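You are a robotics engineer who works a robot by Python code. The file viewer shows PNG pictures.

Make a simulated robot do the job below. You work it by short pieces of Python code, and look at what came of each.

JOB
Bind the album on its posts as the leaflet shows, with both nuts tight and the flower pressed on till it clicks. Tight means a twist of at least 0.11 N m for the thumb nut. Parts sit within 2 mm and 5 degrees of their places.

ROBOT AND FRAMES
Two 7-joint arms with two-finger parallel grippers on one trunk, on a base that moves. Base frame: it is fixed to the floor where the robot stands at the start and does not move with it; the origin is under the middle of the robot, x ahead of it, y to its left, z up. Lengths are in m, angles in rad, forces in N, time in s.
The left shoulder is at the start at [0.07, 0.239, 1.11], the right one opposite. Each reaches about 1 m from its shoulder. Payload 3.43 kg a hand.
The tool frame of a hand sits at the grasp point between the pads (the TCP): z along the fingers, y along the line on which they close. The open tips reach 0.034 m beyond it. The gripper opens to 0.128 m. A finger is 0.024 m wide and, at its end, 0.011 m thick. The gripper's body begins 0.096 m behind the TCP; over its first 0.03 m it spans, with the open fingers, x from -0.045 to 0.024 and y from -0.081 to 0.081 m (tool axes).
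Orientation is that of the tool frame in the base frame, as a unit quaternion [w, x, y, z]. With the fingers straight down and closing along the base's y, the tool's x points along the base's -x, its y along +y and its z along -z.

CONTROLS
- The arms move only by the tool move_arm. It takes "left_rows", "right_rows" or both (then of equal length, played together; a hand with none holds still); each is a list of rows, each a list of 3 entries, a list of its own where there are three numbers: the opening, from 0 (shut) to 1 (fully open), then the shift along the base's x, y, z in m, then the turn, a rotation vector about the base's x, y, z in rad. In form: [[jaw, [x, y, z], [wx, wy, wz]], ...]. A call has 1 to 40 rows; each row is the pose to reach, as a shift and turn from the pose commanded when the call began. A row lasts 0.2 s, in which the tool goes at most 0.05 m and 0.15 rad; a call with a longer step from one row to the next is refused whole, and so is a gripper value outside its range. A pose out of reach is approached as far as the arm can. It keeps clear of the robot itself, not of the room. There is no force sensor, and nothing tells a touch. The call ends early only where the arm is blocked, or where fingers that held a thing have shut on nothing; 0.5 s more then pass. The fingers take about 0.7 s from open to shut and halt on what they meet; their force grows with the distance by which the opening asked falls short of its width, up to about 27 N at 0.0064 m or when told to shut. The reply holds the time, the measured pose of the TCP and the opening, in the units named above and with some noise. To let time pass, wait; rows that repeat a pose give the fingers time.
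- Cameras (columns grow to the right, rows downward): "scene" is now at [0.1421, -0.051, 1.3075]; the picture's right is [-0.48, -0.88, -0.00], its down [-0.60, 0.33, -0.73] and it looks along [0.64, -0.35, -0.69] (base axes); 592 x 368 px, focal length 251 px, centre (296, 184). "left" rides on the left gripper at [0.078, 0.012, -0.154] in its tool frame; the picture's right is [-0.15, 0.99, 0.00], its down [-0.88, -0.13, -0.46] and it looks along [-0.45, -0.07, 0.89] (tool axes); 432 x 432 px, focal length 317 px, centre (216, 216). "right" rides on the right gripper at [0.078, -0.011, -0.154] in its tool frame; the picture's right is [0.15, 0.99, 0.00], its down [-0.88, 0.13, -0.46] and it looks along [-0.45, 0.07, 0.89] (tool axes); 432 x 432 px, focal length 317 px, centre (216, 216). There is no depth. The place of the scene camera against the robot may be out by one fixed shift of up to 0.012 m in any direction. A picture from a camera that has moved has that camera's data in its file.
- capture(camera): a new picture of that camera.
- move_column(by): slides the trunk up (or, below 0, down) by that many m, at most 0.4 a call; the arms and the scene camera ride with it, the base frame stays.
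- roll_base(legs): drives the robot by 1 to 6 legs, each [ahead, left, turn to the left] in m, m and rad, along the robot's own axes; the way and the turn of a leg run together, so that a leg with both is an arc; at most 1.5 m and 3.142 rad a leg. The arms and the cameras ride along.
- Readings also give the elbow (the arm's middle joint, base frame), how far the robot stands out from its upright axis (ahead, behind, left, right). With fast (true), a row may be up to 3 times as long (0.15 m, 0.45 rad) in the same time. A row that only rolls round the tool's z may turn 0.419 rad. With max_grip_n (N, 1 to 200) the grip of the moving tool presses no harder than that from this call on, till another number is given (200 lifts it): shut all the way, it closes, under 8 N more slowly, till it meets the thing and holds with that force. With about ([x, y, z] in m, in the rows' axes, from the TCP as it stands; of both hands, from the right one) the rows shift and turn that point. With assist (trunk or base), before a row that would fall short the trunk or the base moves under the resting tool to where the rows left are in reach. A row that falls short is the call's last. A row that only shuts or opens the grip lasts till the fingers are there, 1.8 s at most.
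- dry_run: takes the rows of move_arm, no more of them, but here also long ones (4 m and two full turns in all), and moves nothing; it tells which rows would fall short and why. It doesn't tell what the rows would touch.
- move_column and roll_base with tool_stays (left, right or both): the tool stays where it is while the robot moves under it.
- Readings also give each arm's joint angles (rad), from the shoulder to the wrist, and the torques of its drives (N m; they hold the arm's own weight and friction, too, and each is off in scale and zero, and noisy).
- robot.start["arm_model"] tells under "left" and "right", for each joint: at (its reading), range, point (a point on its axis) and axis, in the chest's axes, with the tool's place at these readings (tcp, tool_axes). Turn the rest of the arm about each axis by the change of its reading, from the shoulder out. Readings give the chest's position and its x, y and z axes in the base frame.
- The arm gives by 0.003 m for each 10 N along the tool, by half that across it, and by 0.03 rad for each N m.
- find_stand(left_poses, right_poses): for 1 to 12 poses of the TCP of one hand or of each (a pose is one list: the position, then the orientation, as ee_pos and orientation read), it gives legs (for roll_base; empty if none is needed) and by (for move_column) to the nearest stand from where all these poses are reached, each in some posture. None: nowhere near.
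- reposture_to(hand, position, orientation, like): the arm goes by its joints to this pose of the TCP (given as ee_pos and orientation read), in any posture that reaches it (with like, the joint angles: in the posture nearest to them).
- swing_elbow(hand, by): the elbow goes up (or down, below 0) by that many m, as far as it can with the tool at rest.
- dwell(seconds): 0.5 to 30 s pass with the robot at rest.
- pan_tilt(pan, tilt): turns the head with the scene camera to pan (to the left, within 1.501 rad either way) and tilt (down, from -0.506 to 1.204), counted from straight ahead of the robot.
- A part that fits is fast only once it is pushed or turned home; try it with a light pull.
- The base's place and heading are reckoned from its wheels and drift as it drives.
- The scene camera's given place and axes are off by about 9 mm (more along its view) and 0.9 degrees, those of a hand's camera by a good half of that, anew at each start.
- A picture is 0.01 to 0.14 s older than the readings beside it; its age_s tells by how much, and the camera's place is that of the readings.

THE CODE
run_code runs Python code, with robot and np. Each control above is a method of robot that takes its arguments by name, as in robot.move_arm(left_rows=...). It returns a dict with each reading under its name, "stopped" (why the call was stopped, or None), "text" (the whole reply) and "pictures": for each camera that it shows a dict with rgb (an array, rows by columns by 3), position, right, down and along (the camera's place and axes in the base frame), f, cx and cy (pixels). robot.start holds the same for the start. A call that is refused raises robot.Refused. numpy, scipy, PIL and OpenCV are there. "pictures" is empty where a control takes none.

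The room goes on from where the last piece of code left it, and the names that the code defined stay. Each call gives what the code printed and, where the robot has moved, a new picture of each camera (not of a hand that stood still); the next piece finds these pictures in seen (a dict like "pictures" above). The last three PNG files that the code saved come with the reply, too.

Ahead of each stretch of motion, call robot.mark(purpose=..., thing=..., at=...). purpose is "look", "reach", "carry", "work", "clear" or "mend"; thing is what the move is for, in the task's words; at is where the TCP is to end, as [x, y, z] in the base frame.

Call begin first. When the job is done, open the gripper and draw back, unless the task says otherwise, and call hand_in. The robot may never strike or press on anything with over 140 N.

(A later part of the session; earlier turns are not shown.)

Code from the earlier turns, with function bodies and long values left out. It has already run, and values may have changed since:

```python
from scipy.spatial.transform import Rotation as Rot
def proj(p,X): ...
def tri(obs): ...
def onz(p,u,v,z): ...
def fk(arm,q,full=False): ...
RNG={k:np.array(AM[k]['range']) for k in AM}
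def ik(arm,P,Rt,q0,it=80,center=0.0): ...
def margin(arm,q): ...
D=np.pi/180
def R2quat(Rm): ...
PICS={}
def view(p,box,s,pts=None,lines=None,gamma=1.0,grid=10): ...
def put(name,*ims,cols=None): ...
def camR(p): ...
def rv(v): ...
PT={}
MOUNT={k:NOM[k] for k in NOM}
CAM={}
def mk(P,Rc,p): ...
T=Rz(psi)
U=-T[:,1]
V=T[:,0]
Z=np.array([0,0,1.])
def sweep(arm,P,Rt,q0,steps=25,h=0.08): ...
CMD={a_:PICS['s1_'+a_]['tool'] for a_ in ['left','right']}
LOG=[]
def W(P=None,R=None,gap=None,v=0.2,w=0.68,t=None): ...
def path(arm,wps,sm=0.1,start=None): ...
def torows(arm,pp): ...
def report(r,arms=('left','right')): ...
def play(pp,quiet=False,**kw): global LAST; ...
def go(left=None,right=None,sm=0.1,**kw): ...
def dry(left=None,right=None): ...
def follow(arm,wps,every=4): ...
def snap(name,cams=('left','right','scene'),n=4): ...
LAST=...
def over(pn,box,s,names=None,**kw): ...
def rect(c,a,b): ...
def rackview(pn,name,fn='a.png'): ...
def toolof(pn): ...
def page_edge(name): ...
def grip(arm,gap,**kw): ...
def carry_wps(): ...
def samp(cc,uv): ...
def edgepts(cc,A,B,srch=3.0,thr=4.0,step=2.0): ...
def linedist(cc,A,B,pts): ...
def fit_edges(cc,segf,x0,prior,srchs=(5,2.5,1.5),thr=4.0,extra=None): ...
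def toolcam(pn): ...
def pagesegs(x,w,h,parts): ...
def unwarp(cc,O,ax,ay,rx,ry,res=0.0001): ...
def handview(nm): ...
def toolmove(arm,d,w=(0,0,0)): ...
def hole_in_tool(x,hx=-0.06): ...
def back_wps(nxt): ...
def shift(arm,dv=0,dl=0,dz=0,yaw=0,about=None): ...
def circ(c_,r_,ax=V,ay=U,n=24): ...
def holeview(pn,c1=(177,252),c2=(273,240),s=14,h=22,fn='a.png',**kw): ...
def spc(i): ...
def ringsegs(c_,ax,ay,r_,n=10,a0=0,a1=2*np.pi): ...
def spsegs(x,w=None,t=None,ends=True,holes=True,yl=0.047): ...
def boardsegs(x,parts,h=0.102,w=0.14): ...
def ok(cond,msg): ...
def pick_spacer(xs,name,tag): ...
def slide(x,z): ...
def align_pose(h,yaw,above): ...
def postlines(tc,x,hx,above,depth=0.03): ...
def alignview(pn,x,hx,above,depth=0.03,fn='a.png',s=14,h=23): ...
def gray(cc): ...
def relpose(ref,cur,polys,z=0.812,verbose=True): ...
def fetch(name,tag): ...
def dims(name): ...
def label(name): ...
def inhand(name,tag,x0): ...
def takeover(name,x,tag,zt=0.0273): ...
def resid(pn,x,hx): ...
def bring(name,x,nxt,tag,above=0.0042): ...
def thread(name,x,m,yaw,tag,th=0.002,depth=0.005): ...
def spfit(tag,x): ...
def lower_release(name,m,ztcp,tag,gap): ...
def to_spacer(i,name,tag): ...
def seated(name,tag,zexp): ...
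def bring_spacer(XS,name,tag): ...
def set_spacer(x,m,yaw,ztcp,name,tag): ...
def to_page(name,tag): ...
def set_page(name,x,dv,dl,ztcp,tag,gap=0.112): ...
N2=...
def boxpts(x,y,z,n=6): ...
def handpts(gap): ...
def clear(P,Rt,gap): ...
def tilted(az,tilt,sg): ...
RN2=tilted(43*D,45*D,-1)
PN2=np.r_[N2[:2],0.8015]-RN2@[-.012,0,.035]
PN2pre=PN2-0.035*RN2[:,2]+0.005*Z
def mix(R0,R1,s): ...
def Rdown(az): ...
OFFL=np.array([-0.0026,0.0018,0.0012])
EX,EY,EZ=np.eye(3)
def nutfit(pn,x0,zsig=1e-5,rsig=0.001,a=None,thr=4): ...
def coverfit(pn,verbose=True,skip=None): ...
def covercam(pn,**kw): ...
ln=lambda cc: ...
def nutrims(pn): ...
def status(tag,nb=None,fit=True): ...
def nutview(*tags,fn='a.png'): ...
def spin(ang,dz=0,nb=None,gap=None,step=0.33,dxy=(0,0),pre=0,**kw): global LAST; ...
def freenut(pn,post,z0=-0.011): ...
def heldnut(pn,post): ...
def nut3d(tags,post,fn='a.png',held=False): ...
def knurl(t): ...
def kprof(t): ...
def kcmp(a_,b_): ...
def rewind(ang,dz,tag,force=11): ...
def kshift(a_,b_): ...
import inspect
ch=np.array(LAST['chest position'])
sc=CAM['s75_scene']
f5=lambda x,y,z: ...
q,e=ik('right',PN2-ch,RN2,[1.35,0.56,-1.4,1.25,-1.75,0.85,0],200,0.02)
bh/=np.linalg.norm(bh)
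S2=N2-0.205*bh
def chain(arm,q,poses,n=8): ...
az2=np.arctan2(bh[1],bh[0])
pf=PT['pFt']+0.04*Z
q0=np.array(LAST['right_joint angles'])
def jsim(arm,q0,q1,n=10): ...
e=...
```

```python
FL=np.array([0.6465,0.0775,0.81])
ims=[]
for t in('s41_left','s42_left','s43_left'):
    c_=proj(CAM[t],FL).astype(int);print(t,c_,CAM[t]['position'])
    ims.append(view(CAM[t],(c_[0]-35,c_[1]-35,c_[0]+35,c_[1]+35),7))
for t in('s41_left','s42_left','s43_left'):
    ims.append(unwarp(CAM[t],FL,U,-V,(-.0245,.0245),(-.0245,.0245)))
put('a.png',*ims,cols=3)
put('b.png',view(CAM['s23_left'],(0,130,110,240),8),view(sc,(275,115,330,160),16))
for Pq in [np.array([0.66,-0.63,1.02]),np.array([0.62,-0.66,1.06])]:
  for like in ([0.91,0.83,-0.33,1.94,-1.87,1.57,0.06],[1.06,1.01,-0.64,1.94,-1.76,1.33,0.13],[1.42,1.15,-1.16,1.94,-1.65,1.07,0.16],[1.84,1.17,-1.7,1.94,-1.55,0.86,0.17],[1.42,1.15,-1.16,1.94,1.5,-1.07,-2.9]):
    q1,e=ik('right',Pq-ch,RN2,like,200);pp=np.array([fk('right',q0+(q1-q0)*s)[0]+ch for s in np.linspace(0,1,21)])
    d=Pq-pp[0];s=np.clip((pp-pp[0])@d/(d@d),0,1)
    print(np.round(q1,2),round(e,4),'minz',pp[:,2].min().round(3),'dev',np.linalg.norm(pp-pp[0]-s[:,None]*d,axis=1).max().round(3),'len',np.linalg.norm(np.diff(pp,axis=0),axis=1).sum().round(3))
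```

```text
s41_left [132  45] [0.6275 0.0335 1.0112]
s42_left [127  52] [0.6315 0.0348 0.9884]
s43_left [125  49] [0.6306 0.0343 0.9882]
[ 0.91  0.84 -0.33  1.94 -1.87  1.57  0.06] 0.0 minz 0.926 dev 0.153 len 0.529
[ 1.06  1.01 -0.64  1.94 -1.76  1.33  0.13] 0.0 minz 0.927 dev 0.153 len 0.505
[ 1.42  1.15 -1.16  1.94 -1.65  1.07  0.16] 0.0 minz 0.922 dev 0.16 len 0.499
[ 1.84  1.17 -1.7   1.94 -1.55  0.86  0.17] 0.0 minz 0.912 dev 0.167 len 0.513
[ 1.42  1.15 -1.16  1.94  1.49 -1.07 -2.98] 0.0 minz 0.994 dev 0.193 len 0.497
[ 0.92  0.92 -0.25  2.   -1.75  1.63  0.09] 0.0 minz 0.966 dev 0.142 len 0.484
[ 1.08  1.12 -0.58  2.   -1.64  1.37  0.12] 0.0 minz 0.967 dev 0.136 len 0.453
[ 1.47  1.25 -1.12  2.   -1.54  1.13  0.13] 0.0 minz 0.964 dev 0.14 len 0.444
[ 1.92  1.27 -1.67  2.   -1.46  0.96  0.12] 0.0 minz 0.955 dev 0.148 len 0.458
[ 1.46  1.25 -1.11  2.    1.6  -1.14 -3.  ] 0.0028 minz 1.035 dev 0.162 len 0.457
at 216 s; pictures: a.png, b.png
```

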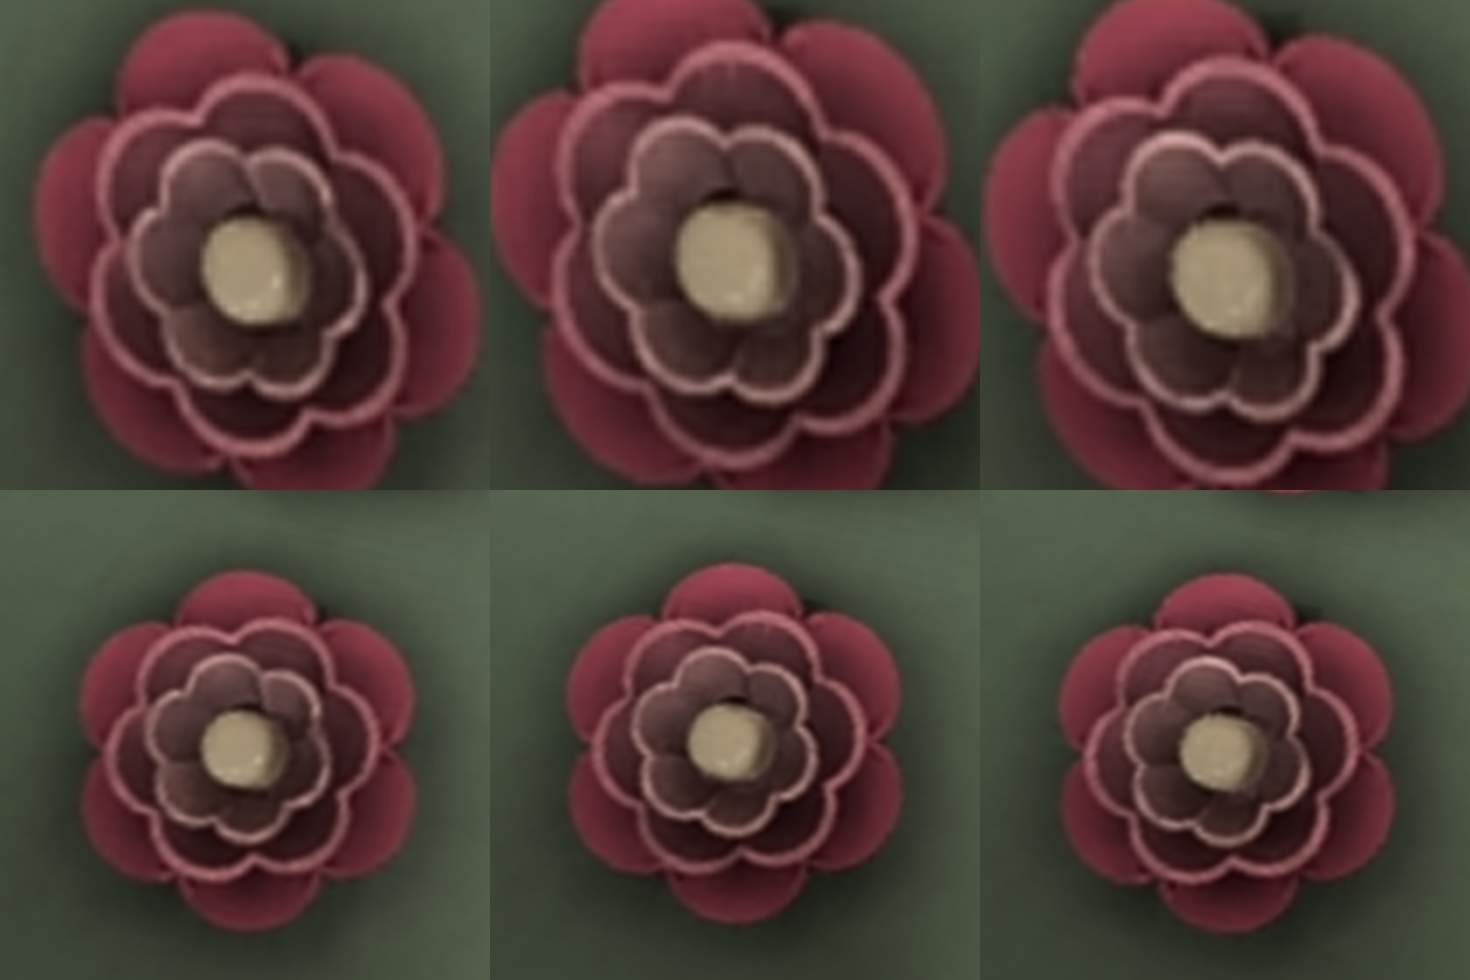

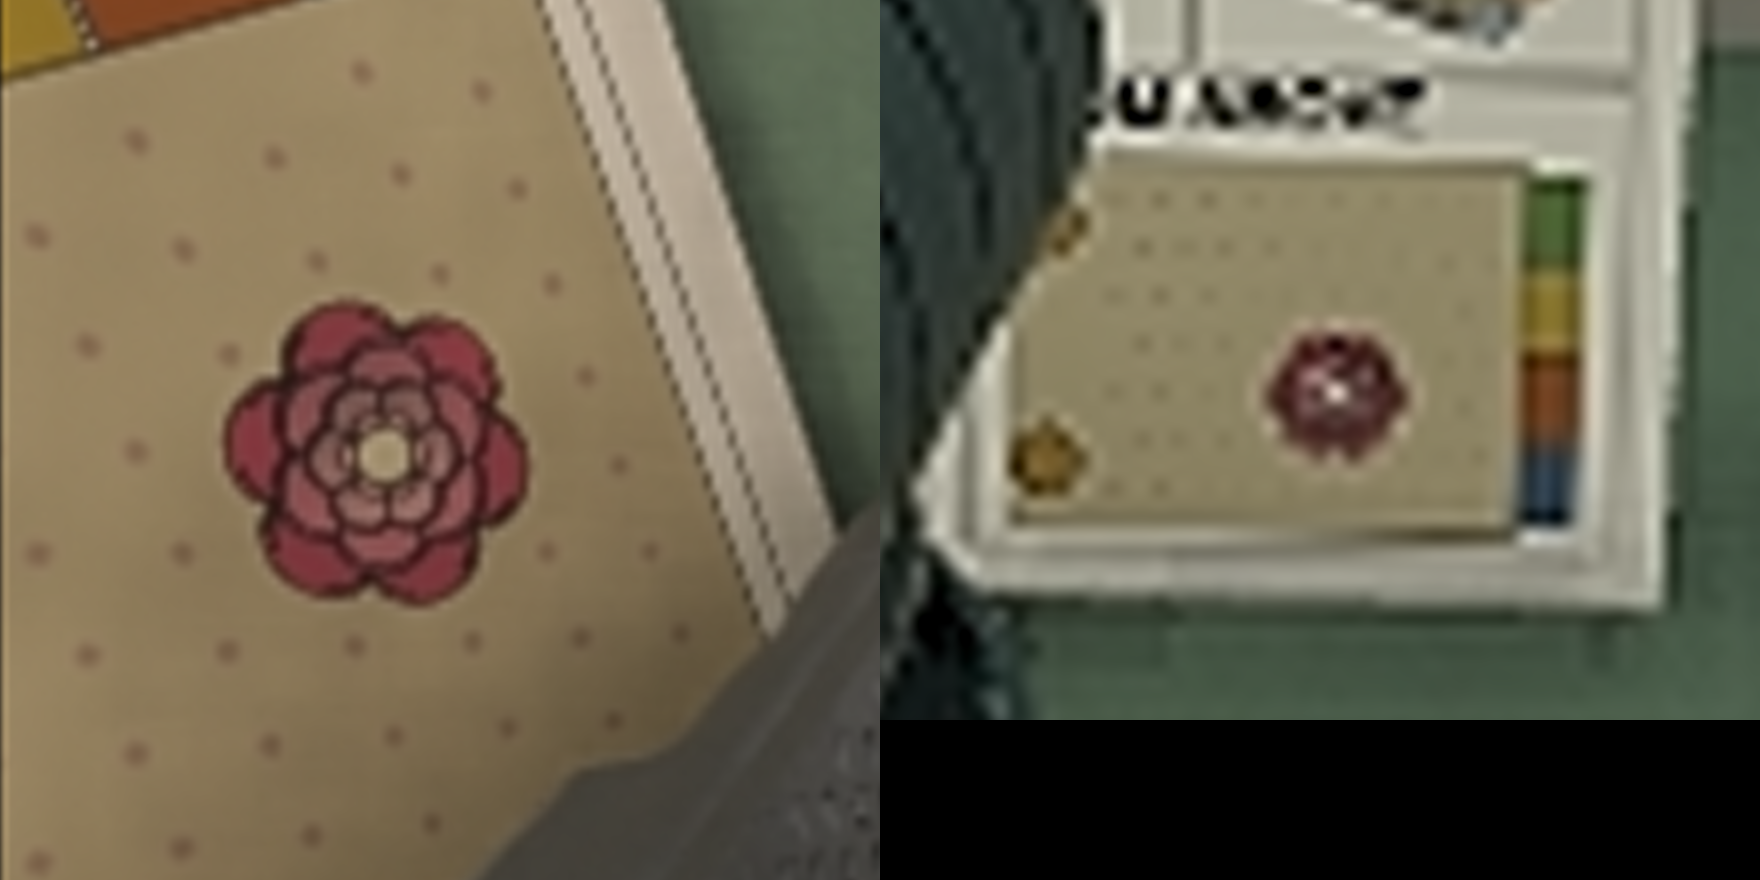

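```python
P0,R0=CMD['left'];print(np.arctan2(R0[1,0],R0[0,0])/D)
RF=Rdown(234.5*D);PFh=np.r_[FL[:2],0.915]-OFFL
wl=[W(P0+0.07*Z,gap=0.04),W(np.r_[(P0[:2]+PFh[:2])/2,0.985],Rdown(186*D),0.05),W(PFh+0.03*Z,RF,0.056),W(PFh,v=0.1)]
follow('left',wl)
r=dry(left=wl);ok('every row' in r['text'],'dry')
robot.mark(purpose='clear',thing='first thumb nut',at=list(map(float,PFh)))
grip('left',0.03,quiet=True)
snap('s76',('left',))
go(left=wl)
snap('s77',('left','scene'))
put('a.png',view(CAM['s77_scene'],(240,190,360,280),10))
```

```text
137.4439768562673
0 [ 0.397 -0.282  0.904] [ 1.81  0.36 -1.73  2.29 -1.45  1.37 -1.98] 0.0 0.22 [0.47 0.04 1.2 ]
4 [ 0.441 -0.219  0.973] [ 1.93  0.55 -1.69  2.22 -1.28  1.45 -1.95] 0.0 0.3 [0.43 0.12 1.24]
8 [ 0.521 -0.106  0.983] [ 1.96  0.78 -1.77  2.04 -1.29  1.52 -1.83] 0.0 0.48 [0.38 0.2  1.23]
12 [0.601 0.007 0.96 ] [ 1.92  0.89 -1.85  1.76 -1.36  1.53 -1.68] 0.0 0.48 [0.35 0.23 1.2 ]
16 [0.649 0.076 0.917] [ 1.84  0.9  -1.89  1.53 -1.4   1.48 -1.59] 0.0 0.53 [0.35 0.24 1.18]
17 [0.649 0.076 0.914] [ 1.83  0.9  -1.88  1.53 -1.4   1.48 -1.59] 0.0 0.53 [0.35 0.24 1.18]
18 rows: every row is in reach
t 221.3 stopped None chest z 1.109
left pos [0.6462 0.0784 0.9136] err mm [-2.9  2.7 -0.2] rot mrad [ 2.7 -0.9  2. ] gap 0.0565 
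   q [1.845, 0.913, -1.885, 1.555, -1.408, 1.475, -1.585] tau [26.68, -4.42, 6.91, -0.01, 0.59, -0.47, -0.03] elbow [0.3481, 0.2435, 1.1783]
at 221 s; pictures: scene, left, a.png
```

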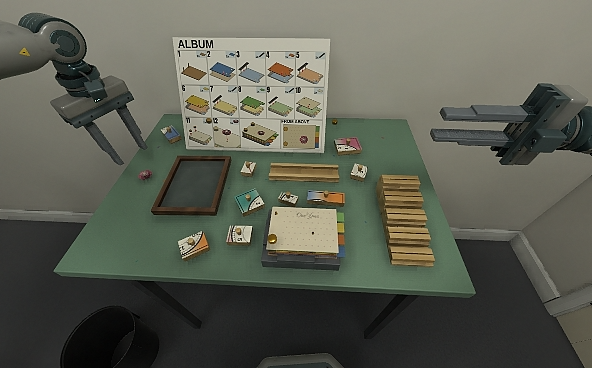

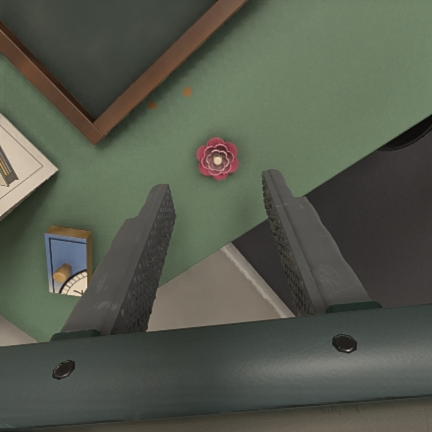

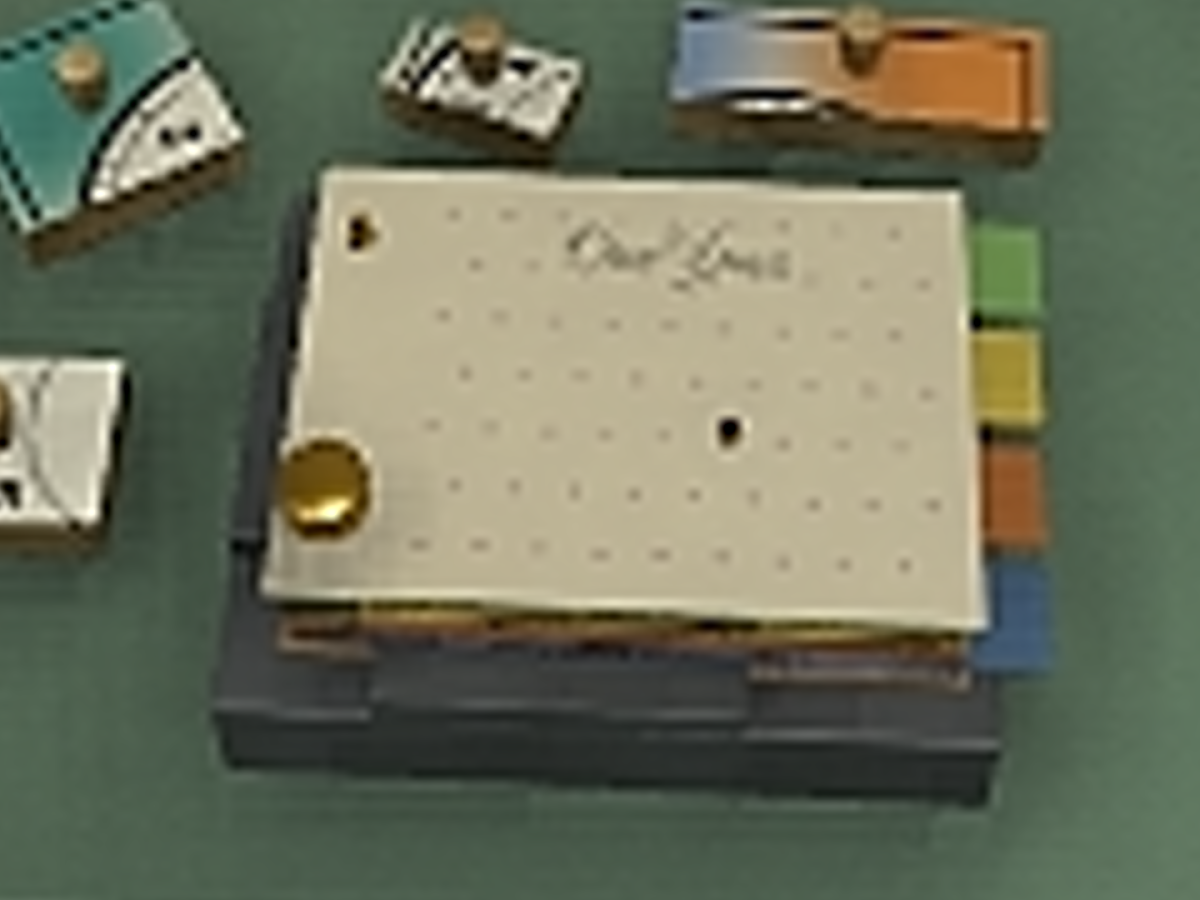

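```python
Pq=np.array([0.64,-0.645,1.06]);ch=np.array(LAST['chest position'])
q1,e=ik('right',Pq-ch,RN2,[1.3,1.15,-1.0,1.94,-1.65,1.15,0.16],200);print(q1,e,R2quat(RN2))
robot.mark(purpose='reach',thing='second thumb nut',at=list(map(float,PN2)))
try:
    r=robot.reposture_to(hand='right',position=[float(x) for x in Pq],orientation=[float(x) for x in R2quat(RN2)],like=[float(x) for x in q1])
    LAST=r;CMD['right']=(Pq.copy(),RN2.copy());LOG.append(({k:v for k,v in r.items() if k!='pictures'},dict(CMD)));print(r['text']);report(r)
except robot.Refused as e: print('refused',e)
```

```text
[ 1.3621  1.1644 -0.9666  1.9545 -1.5965  1.2057  0.1423] 8.95737511339181e-06 [-0.12005353448136927, 0.877239498686308, 0.28983487115574763, 0.36336449780524366]
time: 227.2
left_ee_pos: [0.6456, 0.078, 0.9147]
left_orientation: [0.001, -0.459, 0.889, 0.0]
left_finger_gap: 0.0565
left_joint angles: [1.847, 0.913, -1.881, 1.557, -1.407, 1.48, -1.583]
left_joint torques: [26.61, -3.69, 6.72, -0.15, 0.48, -0.57, -0.01]
left_elbow: [0.3463, 0.2446, 1.1746]
right_ee_pos: [0.6401, -0.6449, 1.0599]
right_orientation: [-0.122, 0.877, 0.291, 0.363]
right_finger_gap: 0.0303
right_joint angles: [1.422, 1.183, -1.031, 1.967, -1.581, 1.182, 0.154]
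right_joint torques: [18.82, 3.22, 9.89, -1.0, -0.19, -0.8, 0.07]
right_elbow: [0.2603, -0.9423, 1.0977]
trunk travel left (down, up): [-0.59, 0.35]
robot x, y, heading: [-0.0005, -0.3177, 0.001]
stands out: [0.714, 0.299, 0.64, 0.708]
chest position: [0.0046, -0.3187, 1.1089]
chest axes: [[1.0, 0.0045, -0.0038], [-0.0045, 1.0, 0.0002], [0.0038, -0.0002, 1.0]]
head pan, tilt: [-0.051, 0.85]
t 227.2 stopped None chest z 1.1089
left pos [0.6456 0.078  0.9147] err mm [-3.5  2.3  0.9] rot mrad [ 0.9 -1.8  2. ] gap 0.0565 
   q [1.847, 0.913, -1.881, 1.557, -1.407, 1.48, -1.583] tau [26.61, -3.69, 6.72, -0.15, 0.48, -0.57, -0.01] elbow [0.3463, 0.2446, 1.1746]
right pos [ 0.6401 -0.6449  1.0599] err mm [ 0.1  0.1 -0.1] rot mrad [2.4 1.3 3.7] gap 0.0303 
   q [1.422, 1.183, -1.031, 1.967, -1.581, 1.182, 0.154] tau [18.82, 3.22, 9.89, -1.0, -0.19, -0.8, 0.07] elbow [0.2603, -0.9423, 1.0977]
at 227 s; pictures: scene, right
```

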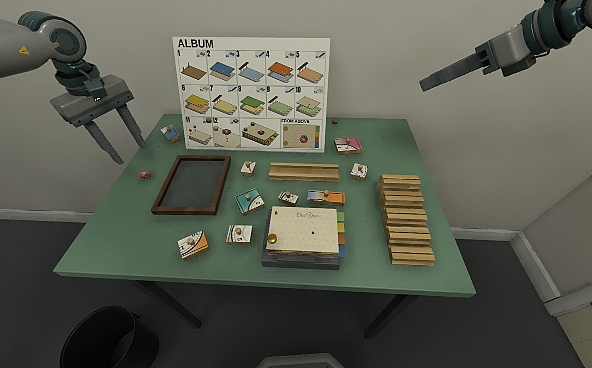

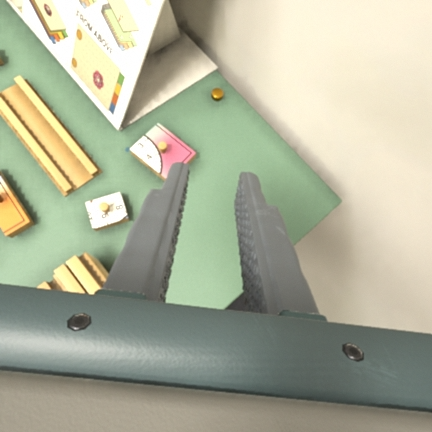

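```python
snap('s78',('right','scene'));c=CAM['s78_right']
print(proj(c,N2))
put('a.png',view(c,(100,0,260,140),8,lines=[proj(c,circ(np.r_[N2[:2],z],0.009,EX,EY)) for z in(0.8,0.8095)]))
for nm,(u,v) in dict(footfar=(216.5,68),footnear=(120.5,130),tablecorner=(341,200)).items():
    X=onz(c,u,v,0.8);print(nm,X.round(4),(X@T).round(4))
print((N2@T).round(4),clear(PN2,RN2,0.031))
```

```text
[216.9156  93.8623]
footfar [ 0.8979 -0.4445  0.8   ] [ 0.942  -0.3411  0.8   ]
footnear [ 0.7114 -0.4243  0.8   ] [ 0.7545 -0.3419  0.8   ]
tablecorner [ 0.8623 -0.7297  0.8   ] [ 0.9386 -0.6285  0.8   ]
[ 0.9053 -0.3833  0.8085] {'tips': (0.009, 0.014, 0.001), 'fing': (0.025, 0.032, 0.034), 'body': (0.031, 0.039, 0.071), 'cam': (0.035, 0.04, 0.166), 'wrist': (0.095, 0.095, 0.113)}
at 227 s; pictures: a.png
```

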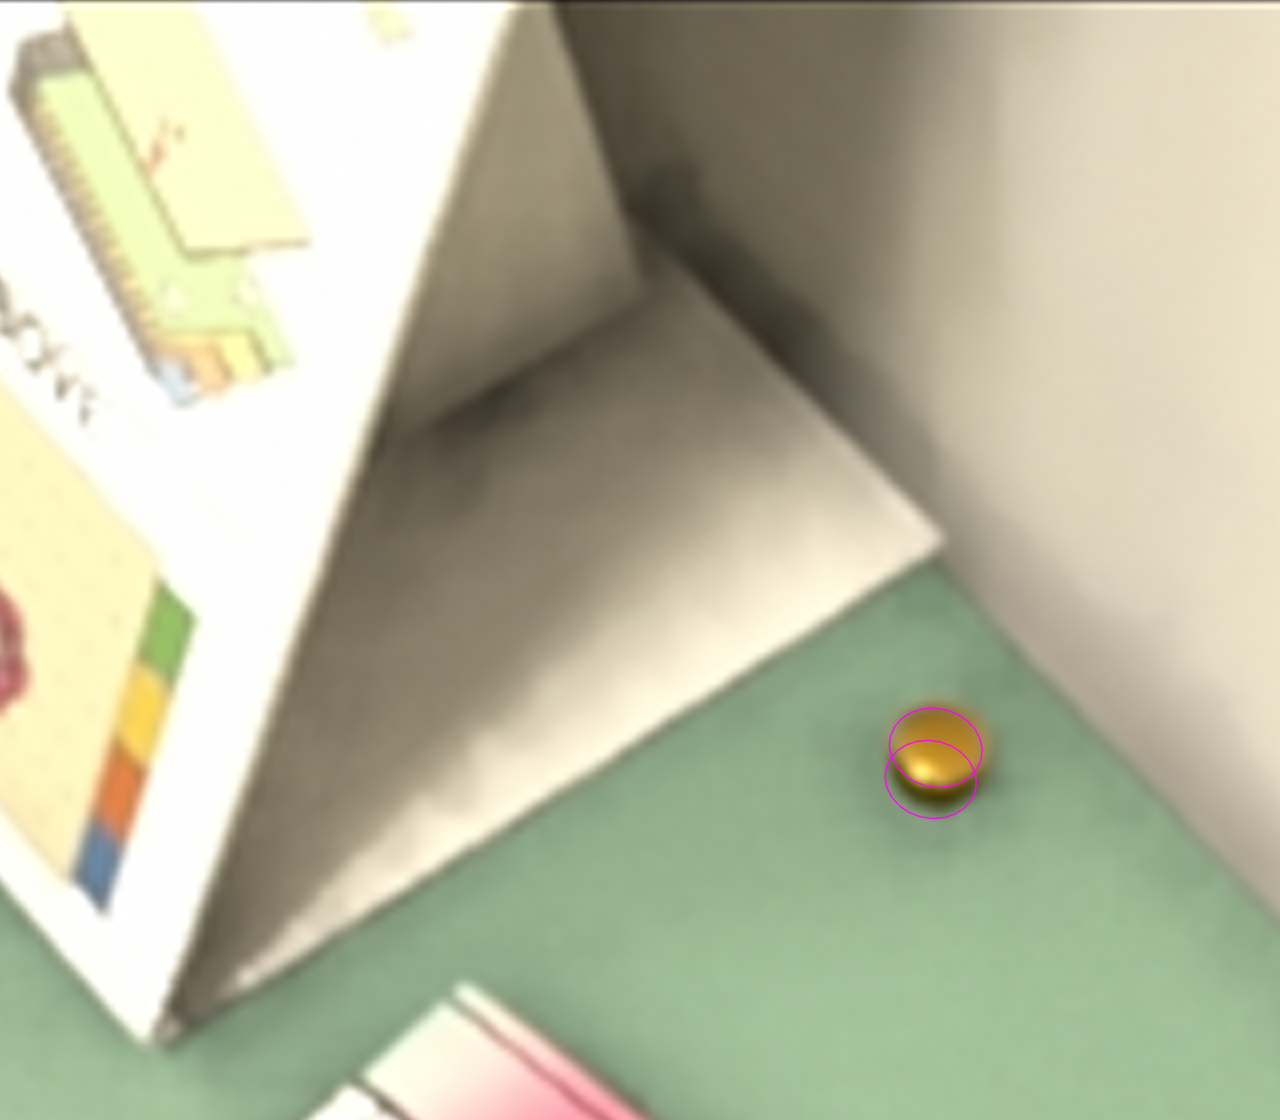

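```python
wr=[W(PN2-0.13*RN2[:,2]+0.01*Z,gap=0.031),W(PN2pre,v=0.12)]
for P,Rm,j in path('right',wr): print(np.round(P,3),np.min(list(clear(P,Rm,0.031).values()),0))
r=dry(right=wr+[W(PN2)]);ok('every row' in r['text'],'dry')
go(right=wr)
snap('s79',('right','scene'));c=CAM['s79_right'];c_=proj(c,N2).astype(int);print(c_)
put('a.png',view(c,(c_[0]-50,c_[1]-35,c_[0]+50,c_[1]+55),12,lines=[proj(c,circ(np.r_[N2[:2],z],0.009,EX,EY)) for z in(0.8,0.8095)]))
```

```text
[ 0.644 -0.642  1.056] [0.233 0.195 0.222]
[ 0.663 -0.628  1.038] [0.205 0.178 0.204]
[ 0.685 -0.611  1.017] [0.173 0.158 0.183]
[ 0.709 -0.593  0.994] [0.14  0.136 0.16 ]
[ 0.733 -0.574  0.971] [0.109 0.114 0.137]
[ 0.757 -0.557  0.949] [0.083 0.093 0.115]
[ 0.775 -0.543  0.929] [0.067 0.076 0.095]
[ 0.788 -0.533  0.912] [0.056 0.064 0.078]
[ 0.8   -0.524  0.896] [0.046 0.053 0.062]
[ 0.812 -0.515  0.88 ] [0.036 0.042 0.046]
[ 0.822 -0.508  0.867] [0.028 0.034 0.033]
[ 0.824 -0.507  0.864] [0.026 0.032 0.031]
13 rows: every row is in reach
t 230.8 stopped None chest z 1.1098
right pos [ 0.8233 -0.506   0.8657] err mm [-0.4  0.8  1.2] rot mrad [2.4 1.3 3.7] gap 0.0303 
   q [1.234, 0.677, -1.199, 1.445, -1.911, 0.899, 0.084] tau [27.3, 3.41, 10.96, 1.1, 0.05, -0.74, 0.04] elbow [0.4089, -0.8033, 1.0025]
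[213 181]
at 231 s; pictures: scene, right, a.png
```

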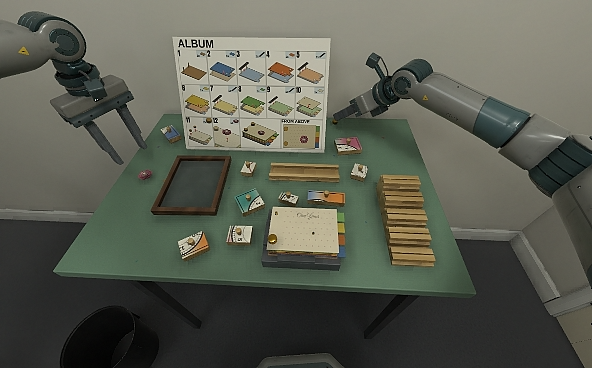

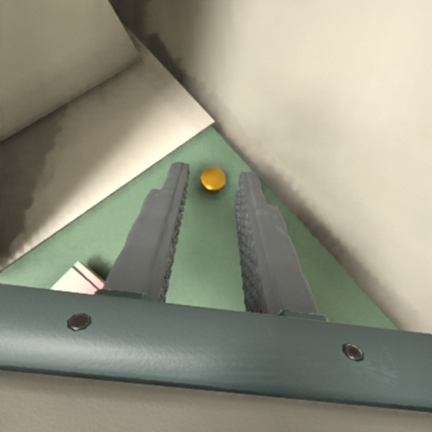

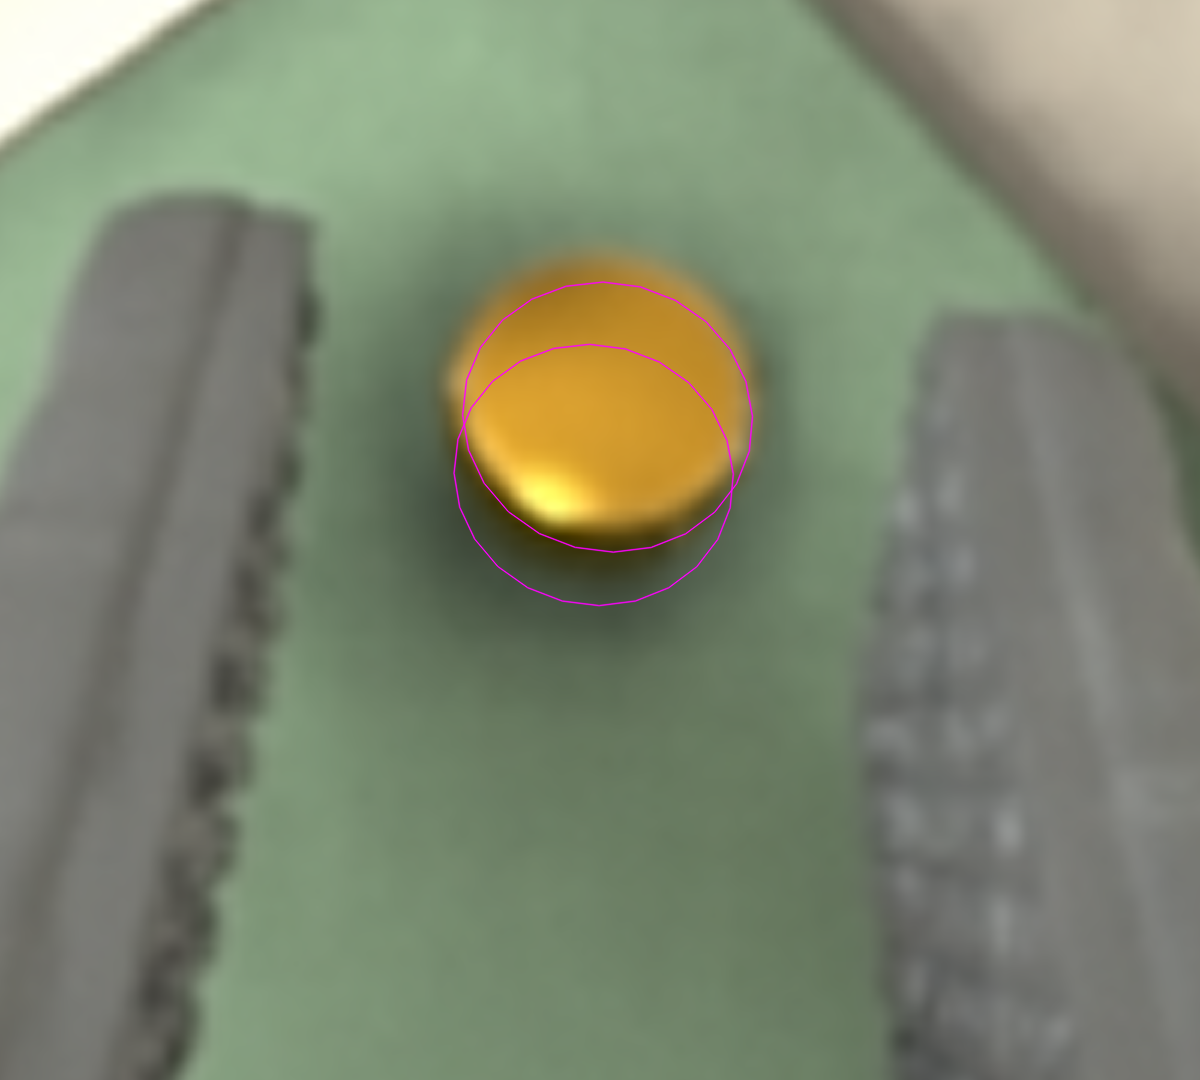

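```python
obs=[]
for t,z0 in(('s78_right',0),('s79_right',0)):
    c=CAM[t];x,sd,info,E=fit_edges(c,lambda x:ringsegs(x[:3],EX,EY,x[3],24),np.r_[N2[:2]+0.0017*bh[:2],0.8095,0.009],[.003,.003,1e-5,.001],srchs=(2,1.5,1.2));print(t,x.round(4),sd.round(4))
obs=[(CAM['s78_right'],100+941/8,743/8),(CAM['s79_right'],163+602/12,146+388/12)]
print(tri(obs),onz(*obs[0],.8095),onz(*obs[1],.8095))
sc=CAM['s79_scene'];P,Rt=PICS['s79_right']['tool']
def fingl(P,Rt,gap,L=0.034): return [P+np.array([[-.012,sg*gap/2,-0.02],[-.012,sg*gap/2,L],[.012,sg*gap/2,L],[.012,sg*gap/2,-0.02]])@Rt.T for sg in(1,-1)]
ln=[proj(sc,circ(np.r_[N2[:2],z],0.009,EX,EY)) for z in(0.8,0.8095)]+[proj(sc,X) for X in fingl(P,Rt,0.0303)]
c=CAM['s79_right']
put('a.png',view(sc,(322,100,358,132),20,gamma=.7),view(sc,(322,100,358,132),20,lines=ln,gamma=.7),view(c,(160,150,280,250),6,lines=[proj(c,X) for X in fingl(P,Rt,0.0303)]),view(CAM['s78_scene'],(412,60,460,100),15,lines=[proj(CAM['s78_scene'],X) for X in fingl(*PICS['s78_right']['tool'],0.0303)]),cols=2)
```

```text
s78_right [ 0.8576 -0.4824  0.8095  0.0088] [0.0001 0.0001 0.     0.0001]
s79_right [ 0.8576 -0.4812  0.8095  0.009 ] [0.0001 0.0001 0.     0.    ]
(array([ 0.859 , -0.4809,  0.8075]), [array([-0.5, -0. ]), array([0.9, 0.1])]) [ 0.8581 -0.4823  0.8095] [ 0.8577 -0.4808  0.8095]
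at 231 s; pictures: a.png
```

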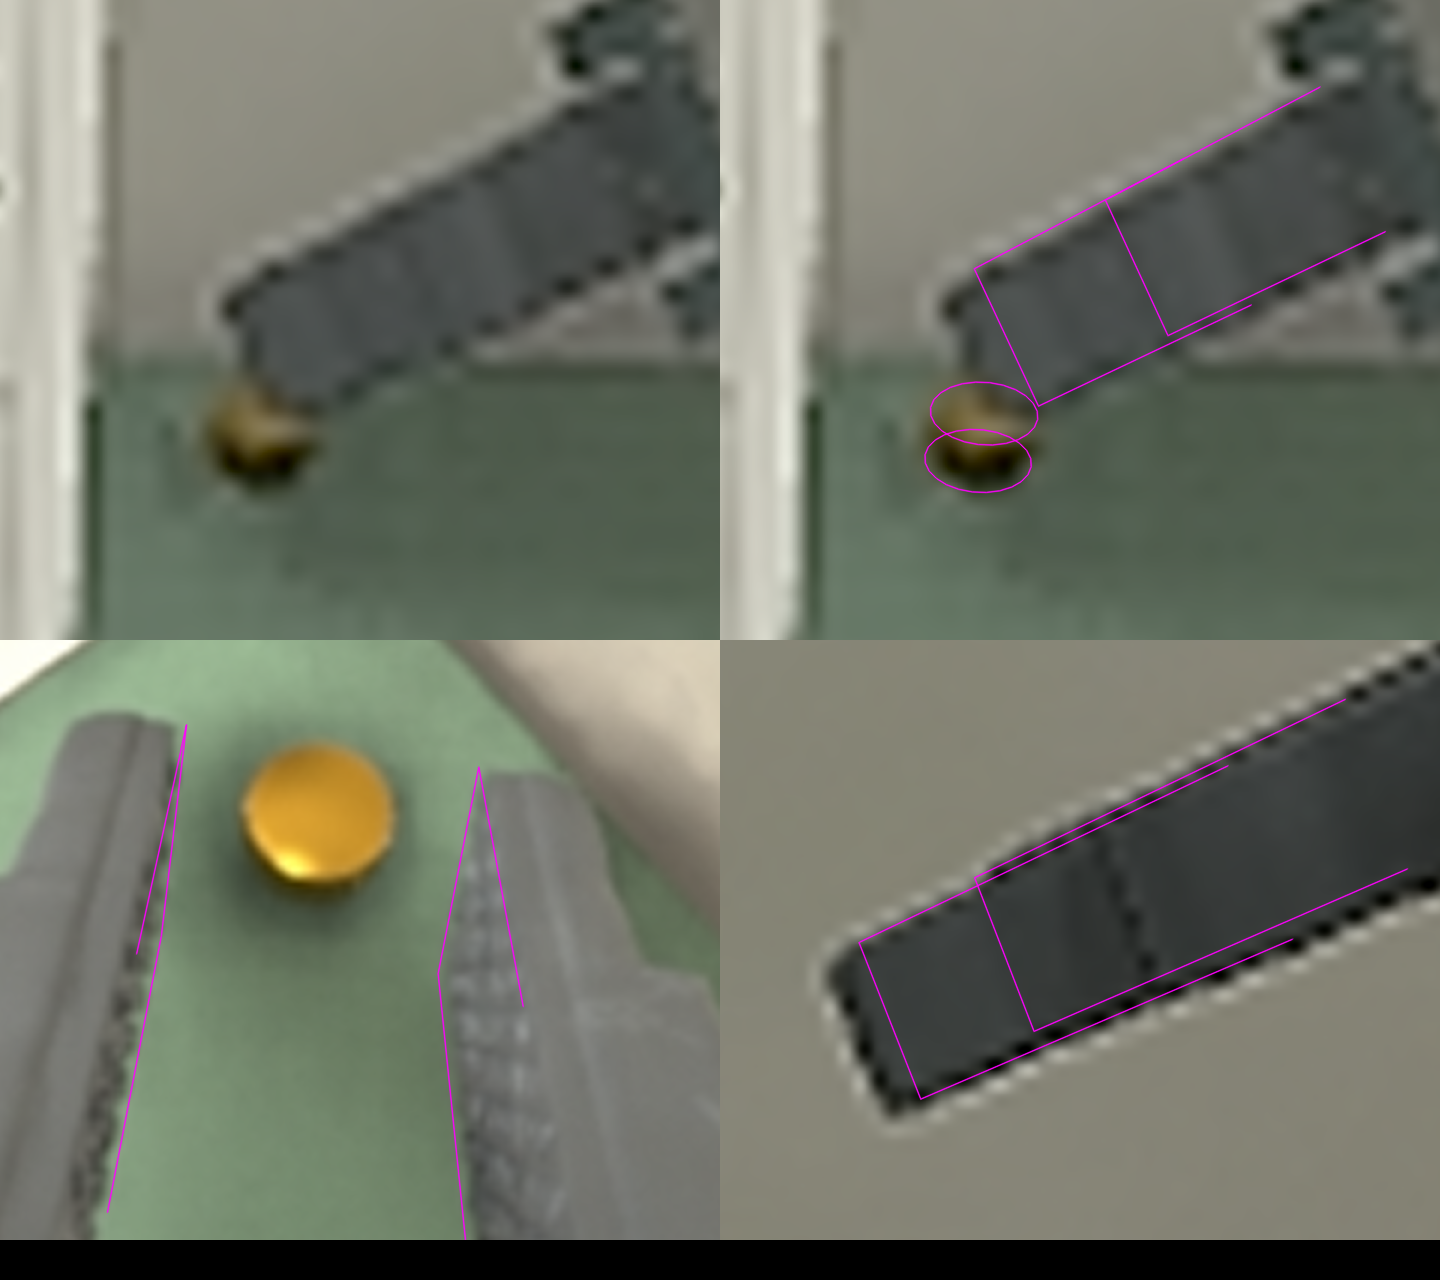

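```python
N2=np.array([0.8577,-0.4811,0.8095]);P,Rt=PICS['s79_right']['tool'];OFFR=P-CMD['right'][0];print(OFFR, Rot.from_matrix(Rt@RN2.T).as_rotvec())
cor=np.array([-.012,0,0.0345])
G2=np.r_[N2[:2],0.8013]+0.0005*bh-Rt@cor-OFFR;print(G2,PN2,clear(G2+OFFR,RN2,0.031))
go(right=[W(G2+0.008*Z-0.003*bh,v=0.07),W(G2,v=0.04)])
snap('s80',('right','scene'));c=CAM['s80_right'];sc=CAM['s80_scene'];P,Rt=PICS['s80_right']['tool']
x,sd,info,E=fit_edges(c,lambda x:ringsegs(x[:3],EX,EY,x[3],24),np.r_[N2,0.009],[.003,.003,1e-5,.001],srchs=(3,1.5,1.2));print(x.round(4),'corner',P+Rt@cor,'nut in tool',Rt.T@(x[:3]-P))
ln=[proj(sc,circ(np.r_[N2[:2],z],0.009,EX,EY)) for z in(0.8,0.8095)]+[proj(sc,X) for X in fingl(P,Rt,0.0303)]
put('a.png',view(sc,(318,104,354,136),20,gamma=.7),view(sc,(318,104,354,136),20,lines=ln,gamma=.7),view(c,(160,150,280,250),6,lines=[proj(c,X) for X in fingl(P,Rt,0.0303)]),view(c,(160,150,280,250),6),cols=2)
```

```text
[-0.0008  0.0013 -0.0001] [0.0034 0.0012 0.002 ]
[ 0.8462 -0.4917  0.8343] [ 0.8436 -0.4921  0.8347] {'tips': (0.007, 0.012, 0.0), 'fing': (0.023, 0.03, 0.033), 'body': (0.029, 0.037, 0.07), 'cam': (0.033, 0.038, 0.165), 'wrist': (0.093, 0.093, 0.113)}
t 232.3 stopped None chest z 1.1098
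right pos [ 0.8469 -0.4919  0.8345] err mm [ 0.7 -0.2  0.2] rot mrad [1.7 1.1 5.4] gap 0.0303 
   q [1.213, 0.606, -1.206, 1.325, -1.909, 0.853, 0.023] tau [28.21, 2.81, 10.49, 2.33, -0.18, -0.82, 0.1] elbow [0.4223, -0.777, 0.9919]
[ 0.8586 -0.4806  0.8095  0.009 ] corner [ 0.8593 -0.4819  0.8011] nut in tool [-0.0059 -0.0014  0.0287]
at 232 s; pictures: scene, right, a.png
```

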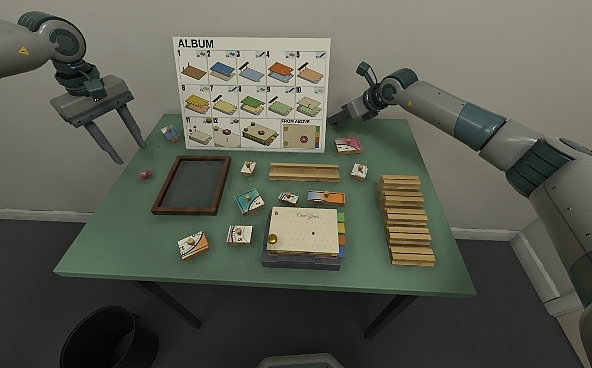

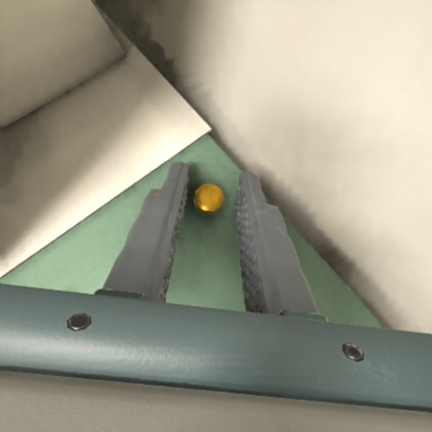

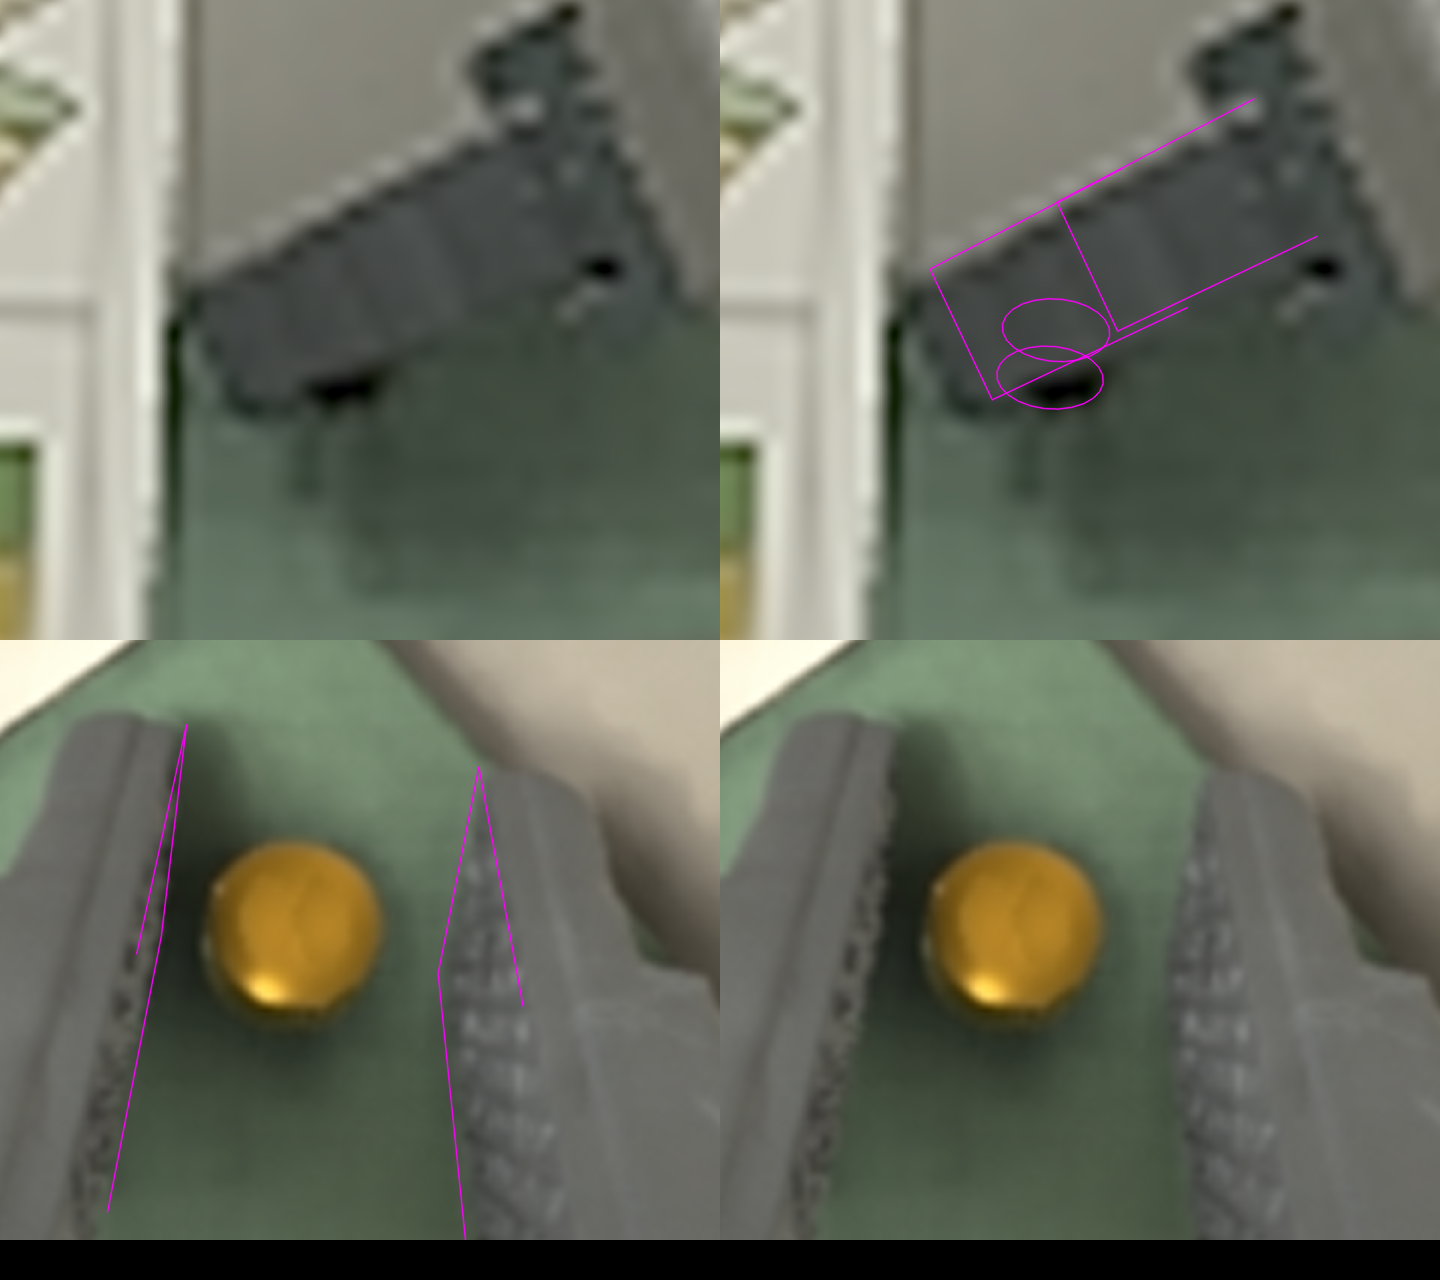

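```python
grip('right',0.0,max_grip_n=16)
snap('s81',('right',));c=CAM['s81_right'];P,Rt=PICS['s81_right']['tool']
by=np.cross(Z,bh)
def nutw(t,X0):
    c=CAM[t];P,Rt=PICS[t]['tool']
    x,sd,info,E=fit_edges(c,lambda x:ringsegs(x[:3],bh,by,x[3],10,-1,1)+ringsegs(x[:3],bh,by,x[3],10,np.pi-1,np.pi+1),np.r_[X0,0.009],[.003,.003,1e-5,.001],srchs=(3,1.5,1.2));print(t,x.round(4),'nut in tool',Rt.T@(x[:3]-P));return x[:3],Rt.T@(x[:3]-P)
Xn,NT=nutw('s81_right',np.array([0.8592,-0.4817,0.8095]))
ok(0.0145<LAST['right_finger_gap']<0.019,'gap')
S2=np.array([0.735,-0.612,0.8095]);G2b=G2+np.r_[(S2-Xn)[:2],0]
wr=[W(G2+0.015*Z-0.005*bh,v=0.06),W(G2+0.042*Z-0.04*bh,v=0.15),W(G2b+0.04*Z,v=0.15),W(G2b+0.005*Z,v=0.07)]
r=dry(right=wr);ok('every row' in r['text'],'dry')
robot.mark(purpose='carry',thing='second thumb nut',at=list(map(float,G2b)))
go(right=wr)
snap('s82',('right','scene'));P,Rt=PICS['s82_right']['tool'];Xn2,NT2=nutw('s82_right',P+Rt@NT)
print(PICS['s81_right']['tool'][0]-G2,P-CMD['right'][0])
sc=CAM['s82_scene'];c_=proj(sc,S2).astype(int)
put('a.png',view(CAM['s81_right'],(170,155,260,245),7),view(CAM['s82_right'],(170,155,260,245),7),view(sc,(c_[0]-18,c_[1]-22,c_[0]+18,c_[1]+12),17,gamma=.7,lines=[proj(sc,circ(np.r_[Xn2[:2],z],0.009,EX,EY)) for z in(0.8,)]))
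```

```text
t 233.1 stopped None chest z 1.1098
right pos [ 0.8469 -0.491   0.8343] err mm [ 0.7  0.7 -0. ] rot mrad [1.8 3.1 3.9] gap 0.0172 
   q [1.215, 0.602, -1.208, 1.323, -1.909, 0.857, 0.024] tau [29.9, 2.41, 10.28, 1.8, 0.03, -0.64, 0.01] elbow [0.4277, -0.7706, 0.9894]
s81_right [ 0.8591 -0.4818  0.8095  0.0091] nut in tool [-0.0062 -0.      0.0289]
13 rows: every row is in reach
t 236.0 stopped None chest z 1.1093
right pos [ 0.721  -0.6231  0.8396] err mm [-1.1 -1.2  0.3] rot mrad [-1.1  0.2  2.2] gap 0.0171 
   q [1.096, 1.021, -1.168, 1.74, -1.843, 0.815, 0.044] tau [22.72, 7.48, 11.13, 1.53, 0.04, -0.76, 0.15] elbow [0.3034, -0.902, 1.0075]
s82_right [ 0.7339 -0.6128  0.8141  0.0089] nut in tool [-0.0062 -0.0001  0.0289]
[0.0002 0.0003 0.    ] [-0.0009 -0.0006 -0.0004]
at 236 s; pictures: scene, right, a.png
```

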